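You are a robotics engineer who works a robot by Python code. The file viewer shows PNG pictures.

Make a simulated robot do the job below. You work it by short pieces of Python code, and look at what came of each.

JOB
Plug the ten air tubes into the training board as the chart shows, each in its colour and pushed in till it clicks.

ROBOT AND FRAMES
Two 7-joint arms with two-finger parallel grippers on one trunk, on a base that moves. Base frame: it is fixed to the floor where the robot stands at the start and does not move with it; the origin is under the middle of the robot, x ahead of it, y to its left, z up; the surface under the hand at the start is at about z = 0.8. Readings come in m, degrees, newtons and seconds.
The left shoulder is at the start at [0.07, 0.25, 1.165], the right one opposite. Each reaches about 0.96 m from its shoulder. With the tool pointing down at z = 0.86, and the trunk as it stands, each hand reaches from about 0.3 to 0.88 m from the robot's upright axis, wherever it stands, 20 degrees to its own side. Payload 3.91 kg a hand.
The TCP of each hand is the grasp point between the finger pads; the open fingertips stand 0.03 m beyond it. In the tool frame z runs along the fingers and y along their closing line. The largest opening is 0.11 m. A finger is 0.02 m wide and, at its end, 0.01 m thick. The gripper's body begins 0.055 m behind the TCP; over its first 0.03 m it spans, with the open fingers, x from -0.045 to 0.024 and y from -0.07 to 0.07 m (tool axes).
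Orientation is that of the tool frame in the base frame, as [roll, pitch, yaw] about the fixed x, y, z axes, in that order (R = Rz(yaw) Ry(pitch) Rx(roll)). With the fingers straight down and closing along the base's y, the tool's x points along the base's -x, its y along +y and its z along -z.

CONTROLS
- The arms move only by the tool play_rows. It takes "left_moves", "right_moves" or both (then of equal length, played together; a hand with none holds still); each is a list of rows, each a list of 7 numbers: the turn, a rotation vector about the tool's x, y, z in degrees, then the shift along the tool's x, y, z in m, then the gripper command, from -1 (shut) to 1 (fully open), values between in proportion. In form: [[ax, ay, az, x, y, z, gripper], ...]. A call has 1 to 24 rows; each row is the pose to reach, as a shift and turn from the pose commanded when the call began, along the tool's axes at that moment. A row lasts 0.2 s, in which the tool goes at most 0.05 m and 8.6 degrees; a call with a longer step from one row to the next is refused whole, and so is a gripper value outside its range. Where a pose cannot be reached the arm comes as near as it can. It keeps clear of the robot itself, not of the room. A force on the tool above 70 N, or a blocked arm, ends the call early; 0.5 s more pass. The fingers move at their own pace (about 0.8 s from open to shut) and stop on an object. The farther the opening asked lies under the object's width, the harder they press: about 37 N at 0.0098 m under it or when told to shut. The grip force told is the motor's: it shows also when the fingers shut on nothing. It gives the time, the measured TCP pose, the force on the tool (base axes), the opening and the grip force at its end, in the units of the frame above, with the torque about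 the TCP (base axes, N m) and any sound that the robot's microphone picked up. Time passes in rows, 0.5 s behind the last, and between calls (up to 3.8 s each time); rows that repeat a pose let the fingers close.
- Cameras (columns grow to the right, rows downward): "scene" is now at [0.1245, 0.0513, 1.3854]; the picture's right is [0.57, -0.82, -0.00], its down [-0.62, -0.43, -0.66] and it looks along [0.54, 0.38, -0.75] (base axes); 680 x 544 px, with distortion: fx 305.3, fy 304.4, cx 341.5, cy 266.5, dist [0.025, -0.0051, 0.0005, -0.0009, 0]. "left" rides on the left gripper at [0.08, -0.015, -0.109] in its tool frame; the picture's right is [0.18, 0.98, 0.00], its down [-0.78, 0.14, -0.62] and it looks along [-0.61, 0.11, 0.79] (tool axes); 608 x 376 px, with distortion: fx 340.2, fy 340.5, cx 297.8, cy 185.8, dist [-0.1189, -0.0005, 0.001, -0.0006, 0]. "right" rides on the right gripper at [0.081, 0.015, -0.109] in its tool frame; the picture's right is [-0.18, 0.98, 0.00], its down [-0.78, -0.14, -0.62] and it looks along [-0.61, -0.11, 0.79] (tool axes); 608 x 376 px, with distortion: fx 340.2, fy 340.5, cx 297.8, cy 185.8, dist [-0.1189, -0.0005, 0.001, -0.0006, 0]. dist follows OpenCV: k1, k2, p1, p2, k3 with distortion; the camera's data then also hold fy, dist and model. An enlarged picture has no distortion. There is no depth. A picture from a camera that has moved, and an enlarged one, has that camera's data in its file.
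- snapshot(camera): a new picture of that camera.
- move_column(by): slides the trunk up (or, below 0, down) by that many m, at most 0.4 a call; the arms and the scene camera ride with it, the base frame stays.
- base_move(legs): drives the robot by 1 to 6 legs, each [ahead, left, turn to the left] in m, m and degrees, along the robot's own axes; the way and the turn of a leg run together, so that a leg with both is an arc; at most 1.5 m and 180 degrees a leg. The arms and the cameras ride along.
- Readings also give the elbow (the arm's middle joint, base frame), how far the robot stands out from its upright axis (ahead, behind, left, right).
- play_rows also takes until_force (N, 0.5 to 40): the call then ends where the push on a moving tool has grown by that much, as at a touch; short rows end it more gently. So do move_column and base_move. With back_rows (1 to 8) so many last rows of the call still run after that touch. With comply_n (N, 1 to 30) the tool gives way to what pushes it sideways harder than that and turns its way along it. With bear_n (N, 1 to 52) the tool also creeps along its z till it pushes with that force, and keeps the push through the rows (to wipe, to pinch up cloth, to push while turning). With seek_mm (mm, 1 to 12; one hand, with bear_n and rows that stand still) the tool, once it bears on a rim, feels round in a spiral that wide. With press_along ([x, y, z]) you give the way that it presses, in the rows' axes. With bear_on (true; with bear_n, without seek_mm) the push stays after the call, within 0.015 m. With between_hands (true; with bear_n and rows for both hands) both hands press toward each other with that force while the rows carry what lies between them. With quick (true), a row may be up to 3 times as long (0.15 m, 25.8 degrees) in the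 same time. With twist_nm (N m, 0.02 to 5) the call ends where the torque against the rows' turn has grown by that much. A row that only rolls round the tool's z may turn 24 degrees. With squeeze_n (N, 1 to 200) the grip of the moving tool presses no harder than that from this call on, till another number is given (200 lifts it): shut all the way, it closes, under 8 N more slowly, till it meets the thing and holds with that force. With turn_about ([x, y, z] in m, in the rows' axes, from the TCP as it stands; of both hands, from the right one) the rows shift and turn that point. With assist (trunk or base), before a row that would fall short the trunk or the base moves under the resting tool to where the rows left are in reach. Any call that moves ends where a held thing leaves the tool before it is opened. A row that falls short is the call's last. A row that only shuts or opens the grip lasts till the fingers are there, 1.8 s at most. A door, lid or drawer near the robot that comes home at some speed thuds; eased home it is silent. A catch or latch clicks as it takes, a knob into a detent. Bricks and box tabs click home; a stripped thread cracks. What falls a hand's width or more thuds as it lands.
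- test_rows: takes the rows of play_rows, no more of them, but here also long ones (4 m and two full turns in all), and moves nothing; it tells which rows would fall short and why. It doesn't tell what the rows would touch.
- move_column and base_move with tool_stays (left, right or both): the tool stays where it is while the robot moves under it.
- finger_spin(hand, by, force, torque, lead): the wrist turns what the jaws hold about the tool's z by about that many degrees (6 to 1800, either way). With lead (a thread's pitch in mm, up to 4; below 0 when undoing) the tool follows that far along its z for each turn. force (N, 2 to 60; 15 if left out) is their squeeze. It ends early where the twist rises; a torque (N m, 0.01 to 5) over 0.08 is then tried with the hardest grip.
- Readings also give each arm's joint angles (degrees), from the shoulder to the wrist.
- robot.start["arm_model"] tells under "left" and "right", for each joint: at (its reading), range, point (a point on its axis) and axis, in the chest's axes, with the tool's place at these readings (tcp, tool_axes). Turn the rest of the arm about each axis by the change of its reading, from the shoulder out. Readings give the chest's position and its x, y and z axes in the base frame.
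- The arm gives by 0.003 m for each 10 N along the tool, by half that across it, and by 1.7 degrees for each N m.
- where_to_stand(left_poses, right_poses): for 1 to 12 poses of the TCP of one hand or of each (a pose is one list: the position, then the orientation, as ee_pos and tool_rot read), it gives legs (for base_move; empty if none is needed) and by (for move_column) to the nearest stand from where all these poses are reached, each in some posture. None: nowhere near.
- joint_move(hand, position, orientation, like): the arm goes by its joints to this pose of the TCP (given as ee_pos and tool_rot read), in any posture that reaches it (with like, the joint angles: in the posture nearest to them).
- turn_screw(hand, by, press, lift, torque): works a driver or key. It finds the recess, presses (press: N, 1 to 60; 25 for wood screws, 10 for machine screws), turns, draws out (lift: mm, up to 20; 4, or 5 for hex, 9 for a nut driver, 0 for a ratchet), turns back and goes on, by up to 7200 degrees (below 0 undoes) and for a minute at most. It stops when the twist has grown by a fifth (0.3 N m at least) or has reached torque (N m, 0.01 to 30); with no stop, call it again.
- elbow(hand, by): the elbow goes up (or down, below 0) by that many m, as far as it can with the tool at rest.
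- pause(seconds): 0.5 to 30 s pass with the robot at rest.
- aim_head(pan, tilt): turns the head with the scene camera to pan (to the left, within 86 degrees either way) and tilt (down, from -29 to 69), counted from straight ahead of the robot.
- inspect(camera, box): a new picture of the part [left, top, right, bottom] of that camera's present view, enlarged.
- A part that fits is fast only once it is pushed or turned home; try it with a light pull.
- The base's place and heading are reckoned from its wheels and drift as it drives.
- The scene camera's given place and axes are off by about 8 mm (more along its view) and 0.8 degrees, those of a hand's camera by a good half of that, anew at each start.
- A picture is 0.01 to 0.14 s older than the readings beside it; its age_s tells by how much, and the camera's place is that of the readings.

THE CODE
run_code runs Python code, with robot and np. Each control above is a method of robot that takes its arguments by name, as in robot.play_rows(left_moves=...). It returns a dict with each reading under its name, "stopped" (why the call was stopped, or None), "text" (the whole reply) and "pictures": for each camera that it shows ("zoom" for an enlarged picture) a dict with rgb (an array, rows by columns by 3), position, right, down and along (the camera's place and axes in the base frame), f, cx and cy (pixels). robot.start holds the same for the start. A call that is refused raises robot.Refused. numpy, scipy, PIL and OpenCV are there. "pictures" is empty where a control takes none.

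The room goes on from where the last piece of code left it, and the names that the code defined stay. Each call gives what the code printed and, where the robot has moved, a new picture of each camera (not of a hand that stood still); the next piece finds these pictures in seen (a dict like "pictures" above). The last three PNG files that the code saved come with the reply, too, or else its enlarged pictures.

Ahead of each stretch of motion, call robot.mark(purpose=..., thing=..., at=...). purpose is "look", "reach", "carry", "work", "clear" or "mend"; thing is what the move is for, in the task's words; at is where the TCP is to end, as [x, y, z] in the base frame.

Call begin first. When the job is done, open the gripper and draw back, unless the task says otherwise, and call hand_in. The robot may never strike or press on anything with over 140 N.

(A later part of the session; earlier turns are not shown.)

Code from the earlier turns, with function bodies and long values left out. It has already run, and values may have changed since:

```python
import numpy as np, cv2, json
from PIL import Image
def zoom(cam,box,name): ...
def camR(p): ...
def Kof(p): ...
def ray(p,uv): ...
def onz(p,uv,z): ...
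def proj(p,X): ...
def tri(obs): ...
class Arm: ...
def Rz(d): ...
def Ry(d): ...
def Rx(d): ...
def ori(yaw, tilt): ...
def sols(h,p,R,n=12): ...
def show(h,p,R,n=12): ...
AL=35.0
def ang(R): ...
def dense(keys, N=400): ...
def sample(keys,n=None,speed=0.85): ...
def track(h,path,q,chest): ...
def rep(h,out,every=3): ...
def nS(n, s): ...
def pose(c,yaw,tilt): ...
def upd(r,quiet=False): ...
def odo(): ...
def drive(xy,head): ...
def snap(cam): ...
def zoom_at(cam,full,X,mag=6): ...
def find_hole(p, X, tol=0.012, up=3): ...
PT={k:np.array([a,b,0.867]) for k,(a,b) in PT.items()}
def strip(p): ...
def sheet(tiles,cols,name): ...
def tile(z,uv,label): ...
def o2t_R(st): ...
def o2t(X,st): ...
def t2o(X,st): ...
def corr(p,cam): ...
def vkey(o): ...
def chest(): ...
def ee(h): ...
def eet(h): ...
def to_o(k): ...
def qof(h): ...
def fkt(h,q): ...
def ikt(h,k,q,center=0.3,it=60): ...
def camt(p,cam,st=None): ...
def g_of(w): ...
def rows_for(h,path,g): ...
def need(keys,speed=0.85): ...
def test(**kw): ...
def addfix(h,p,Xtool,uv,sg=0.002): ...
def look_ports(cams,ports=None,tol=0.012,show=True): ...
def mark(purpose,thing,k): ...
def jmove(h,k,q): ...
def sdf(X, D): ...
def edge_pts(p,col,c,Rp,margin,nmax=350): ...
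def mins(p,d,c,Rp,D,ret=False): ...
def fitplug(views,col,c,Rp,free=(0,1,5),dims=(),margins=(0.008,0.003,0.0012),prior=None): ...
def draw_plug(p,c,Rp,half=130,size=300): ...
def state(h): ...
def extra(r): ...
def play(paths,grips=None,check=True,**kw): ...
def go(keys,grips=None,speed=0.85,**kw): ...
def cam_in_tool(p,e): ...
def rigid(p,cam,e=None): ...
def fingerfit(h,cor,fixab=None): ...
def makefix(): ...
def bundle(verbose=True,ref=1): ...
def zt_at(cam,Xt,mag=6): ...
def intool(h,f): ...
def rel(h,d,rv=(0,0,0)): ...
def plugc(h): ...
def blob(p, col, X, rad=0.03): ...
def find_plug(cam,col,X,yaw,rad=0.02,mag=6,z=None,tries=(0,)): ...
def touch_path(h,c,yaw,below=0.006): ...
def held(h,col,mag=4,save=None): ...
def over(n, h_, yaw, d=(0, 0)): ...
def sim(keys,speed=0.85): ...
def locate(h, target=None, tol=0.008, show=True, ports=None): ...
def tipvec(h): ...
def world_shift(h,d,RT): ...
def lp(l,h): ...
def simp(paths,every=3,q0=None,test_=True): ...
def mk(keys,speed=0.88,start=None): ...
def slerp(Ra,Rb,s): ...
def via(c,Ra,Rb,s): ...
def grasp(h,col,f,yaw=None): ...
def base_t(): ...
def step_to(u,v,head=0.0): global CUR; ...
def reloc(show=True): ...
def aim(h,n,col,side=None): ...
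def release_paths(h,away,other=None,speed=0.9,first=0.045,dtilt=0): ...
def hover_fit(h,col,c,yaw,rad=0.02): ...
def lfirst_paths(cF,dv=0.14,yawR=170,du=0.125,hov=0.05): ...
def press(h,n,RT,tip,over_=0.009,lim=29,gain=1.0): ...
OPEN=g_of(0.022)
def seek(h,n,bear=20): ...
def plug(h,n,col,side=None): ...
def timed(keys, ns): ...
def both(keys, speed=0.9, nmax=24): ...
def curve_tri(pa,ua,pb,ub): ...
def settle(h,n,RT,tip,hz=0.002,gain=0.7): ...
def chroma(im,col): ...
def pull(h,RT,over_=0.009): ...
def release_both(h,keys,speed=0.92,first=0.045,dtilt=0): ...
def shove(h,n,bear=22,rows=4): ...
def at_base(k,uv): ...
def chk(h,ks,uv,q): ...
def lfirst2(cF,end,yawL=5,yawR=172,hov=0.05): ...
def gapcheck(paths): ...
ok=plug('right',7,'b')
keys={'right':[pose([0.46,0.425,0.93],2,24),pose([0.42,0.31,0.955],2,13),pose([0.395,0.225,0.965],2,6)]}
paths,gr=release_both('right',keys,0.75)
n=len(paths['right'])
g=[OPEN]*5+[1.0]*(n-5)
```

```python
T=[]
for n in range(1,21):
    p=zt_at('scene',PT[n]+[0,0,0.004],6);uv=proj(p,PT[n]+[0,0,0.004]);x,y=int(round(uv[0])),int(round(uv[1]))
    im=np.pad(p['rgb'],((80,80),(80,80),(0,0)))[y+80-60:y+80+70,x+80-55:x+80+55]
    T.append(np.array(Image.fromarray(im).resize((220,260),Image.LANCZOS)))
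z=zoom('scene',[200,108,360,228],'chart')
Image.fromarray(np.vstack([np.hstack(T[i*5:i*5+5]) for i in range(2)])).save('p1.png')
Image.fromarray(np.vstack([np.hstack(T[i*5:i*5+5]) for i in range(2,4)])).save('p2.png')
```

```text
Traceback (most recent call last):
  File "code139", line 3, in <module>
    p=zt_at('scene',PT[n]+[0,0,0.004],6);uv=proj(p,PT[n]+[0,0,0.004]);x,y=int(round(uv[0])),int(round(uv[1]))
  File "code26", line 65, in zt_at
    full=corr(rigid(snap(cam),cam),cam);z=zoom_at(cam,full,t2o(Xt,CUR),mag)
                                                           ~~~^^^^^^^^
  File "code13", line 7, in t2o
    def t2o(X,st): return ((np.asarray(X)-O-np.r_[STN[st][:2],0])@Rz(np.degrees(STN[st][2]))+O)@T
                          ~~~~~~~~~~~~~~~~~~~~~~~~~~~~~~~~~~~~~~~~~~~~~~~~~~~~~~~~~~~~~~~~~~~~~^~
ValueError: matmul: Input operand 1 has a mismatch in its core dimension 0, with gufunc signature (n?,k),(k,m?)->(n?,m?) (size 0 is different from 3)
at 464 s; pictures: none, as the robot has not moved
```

```python
PX={1:(205,307),2:(222,309),3:(241,308),4:(258,309),5:(151,279),6:(168,279),7:(303,309),8:(321,310)}
BP={1:(283,378),2:(325,379),3:(368,383),4:(409,386),5:(145,355),6:(186,358),7:(518,385),8:(562,389),9:(249,284),10:(289,286),11:(330,289),12:(418,298),13:(457,301),14:(496,302),15:(536,305),16:(209,277),17:(323,218),18:(360,221),19:(435,229),20:(544,233)}
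tiles=[]
for n in range(1,21):
    x=90+BP[n][0]*280/680;y=150+100+(BP[n][1]-272)*280/680
    p=robot.inspect(camera='scene',box=[int(round(x-57)),int(round(y-45)),int(round(x+57)),int(round(y+46))])['pictures']['zoom']['rgb']
    h_,w_=p.shape[:2];tiles.append(np.array(Image.fromarray(p[h_//2-65:h_//2+75,w_//2-60:w_//2+60]).resize((228,266),Image.LANCZOS)))
z=zoom('scene',[200,108,360,228],'chart')
Image.fromarray(np.vstack([np.hstack(tiles[i*5:i*5+5]) for i in range(2)])).save('p1.png')
Image.fromarray(np.vstack([np.hstack(tiles[i*5:i*5+5]) for i in range(2,4)])).save('p2.png')
```

```text
at 464 s; pictures: chart.png, p1.png, p2.png
```

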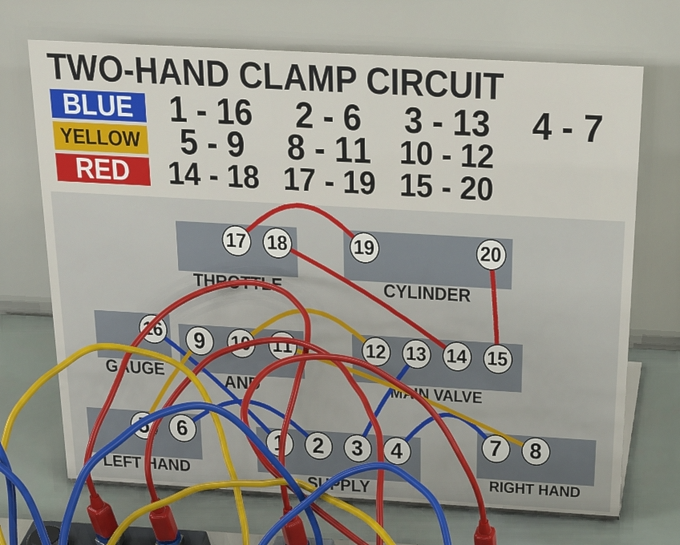

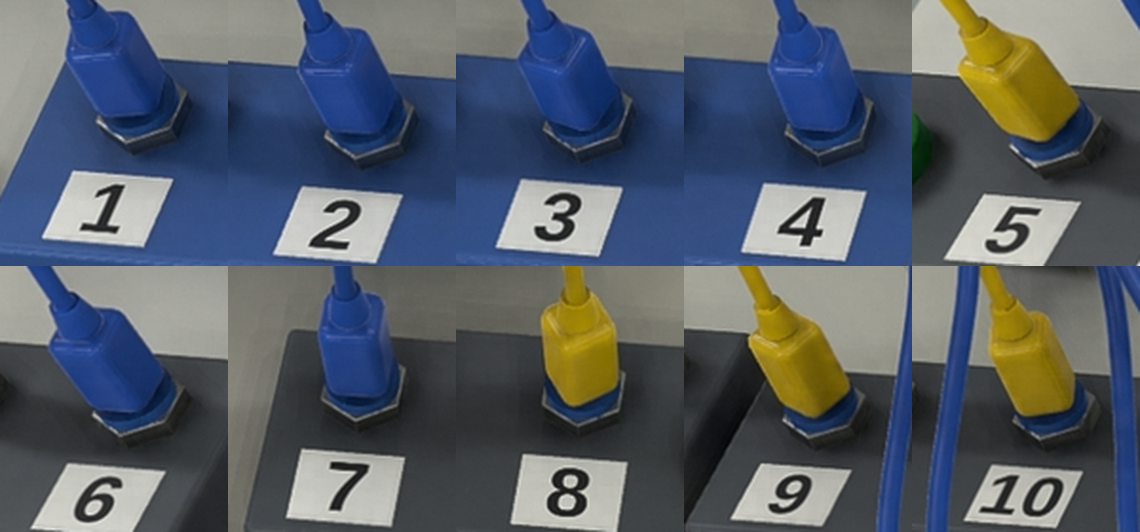

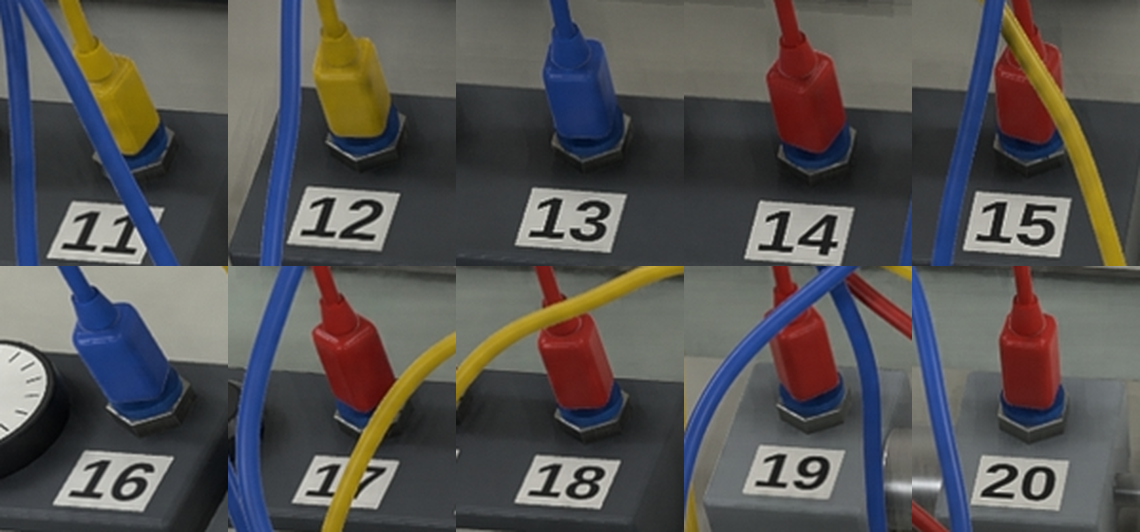

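Request:
hand_in()

```text
Handed in.
```

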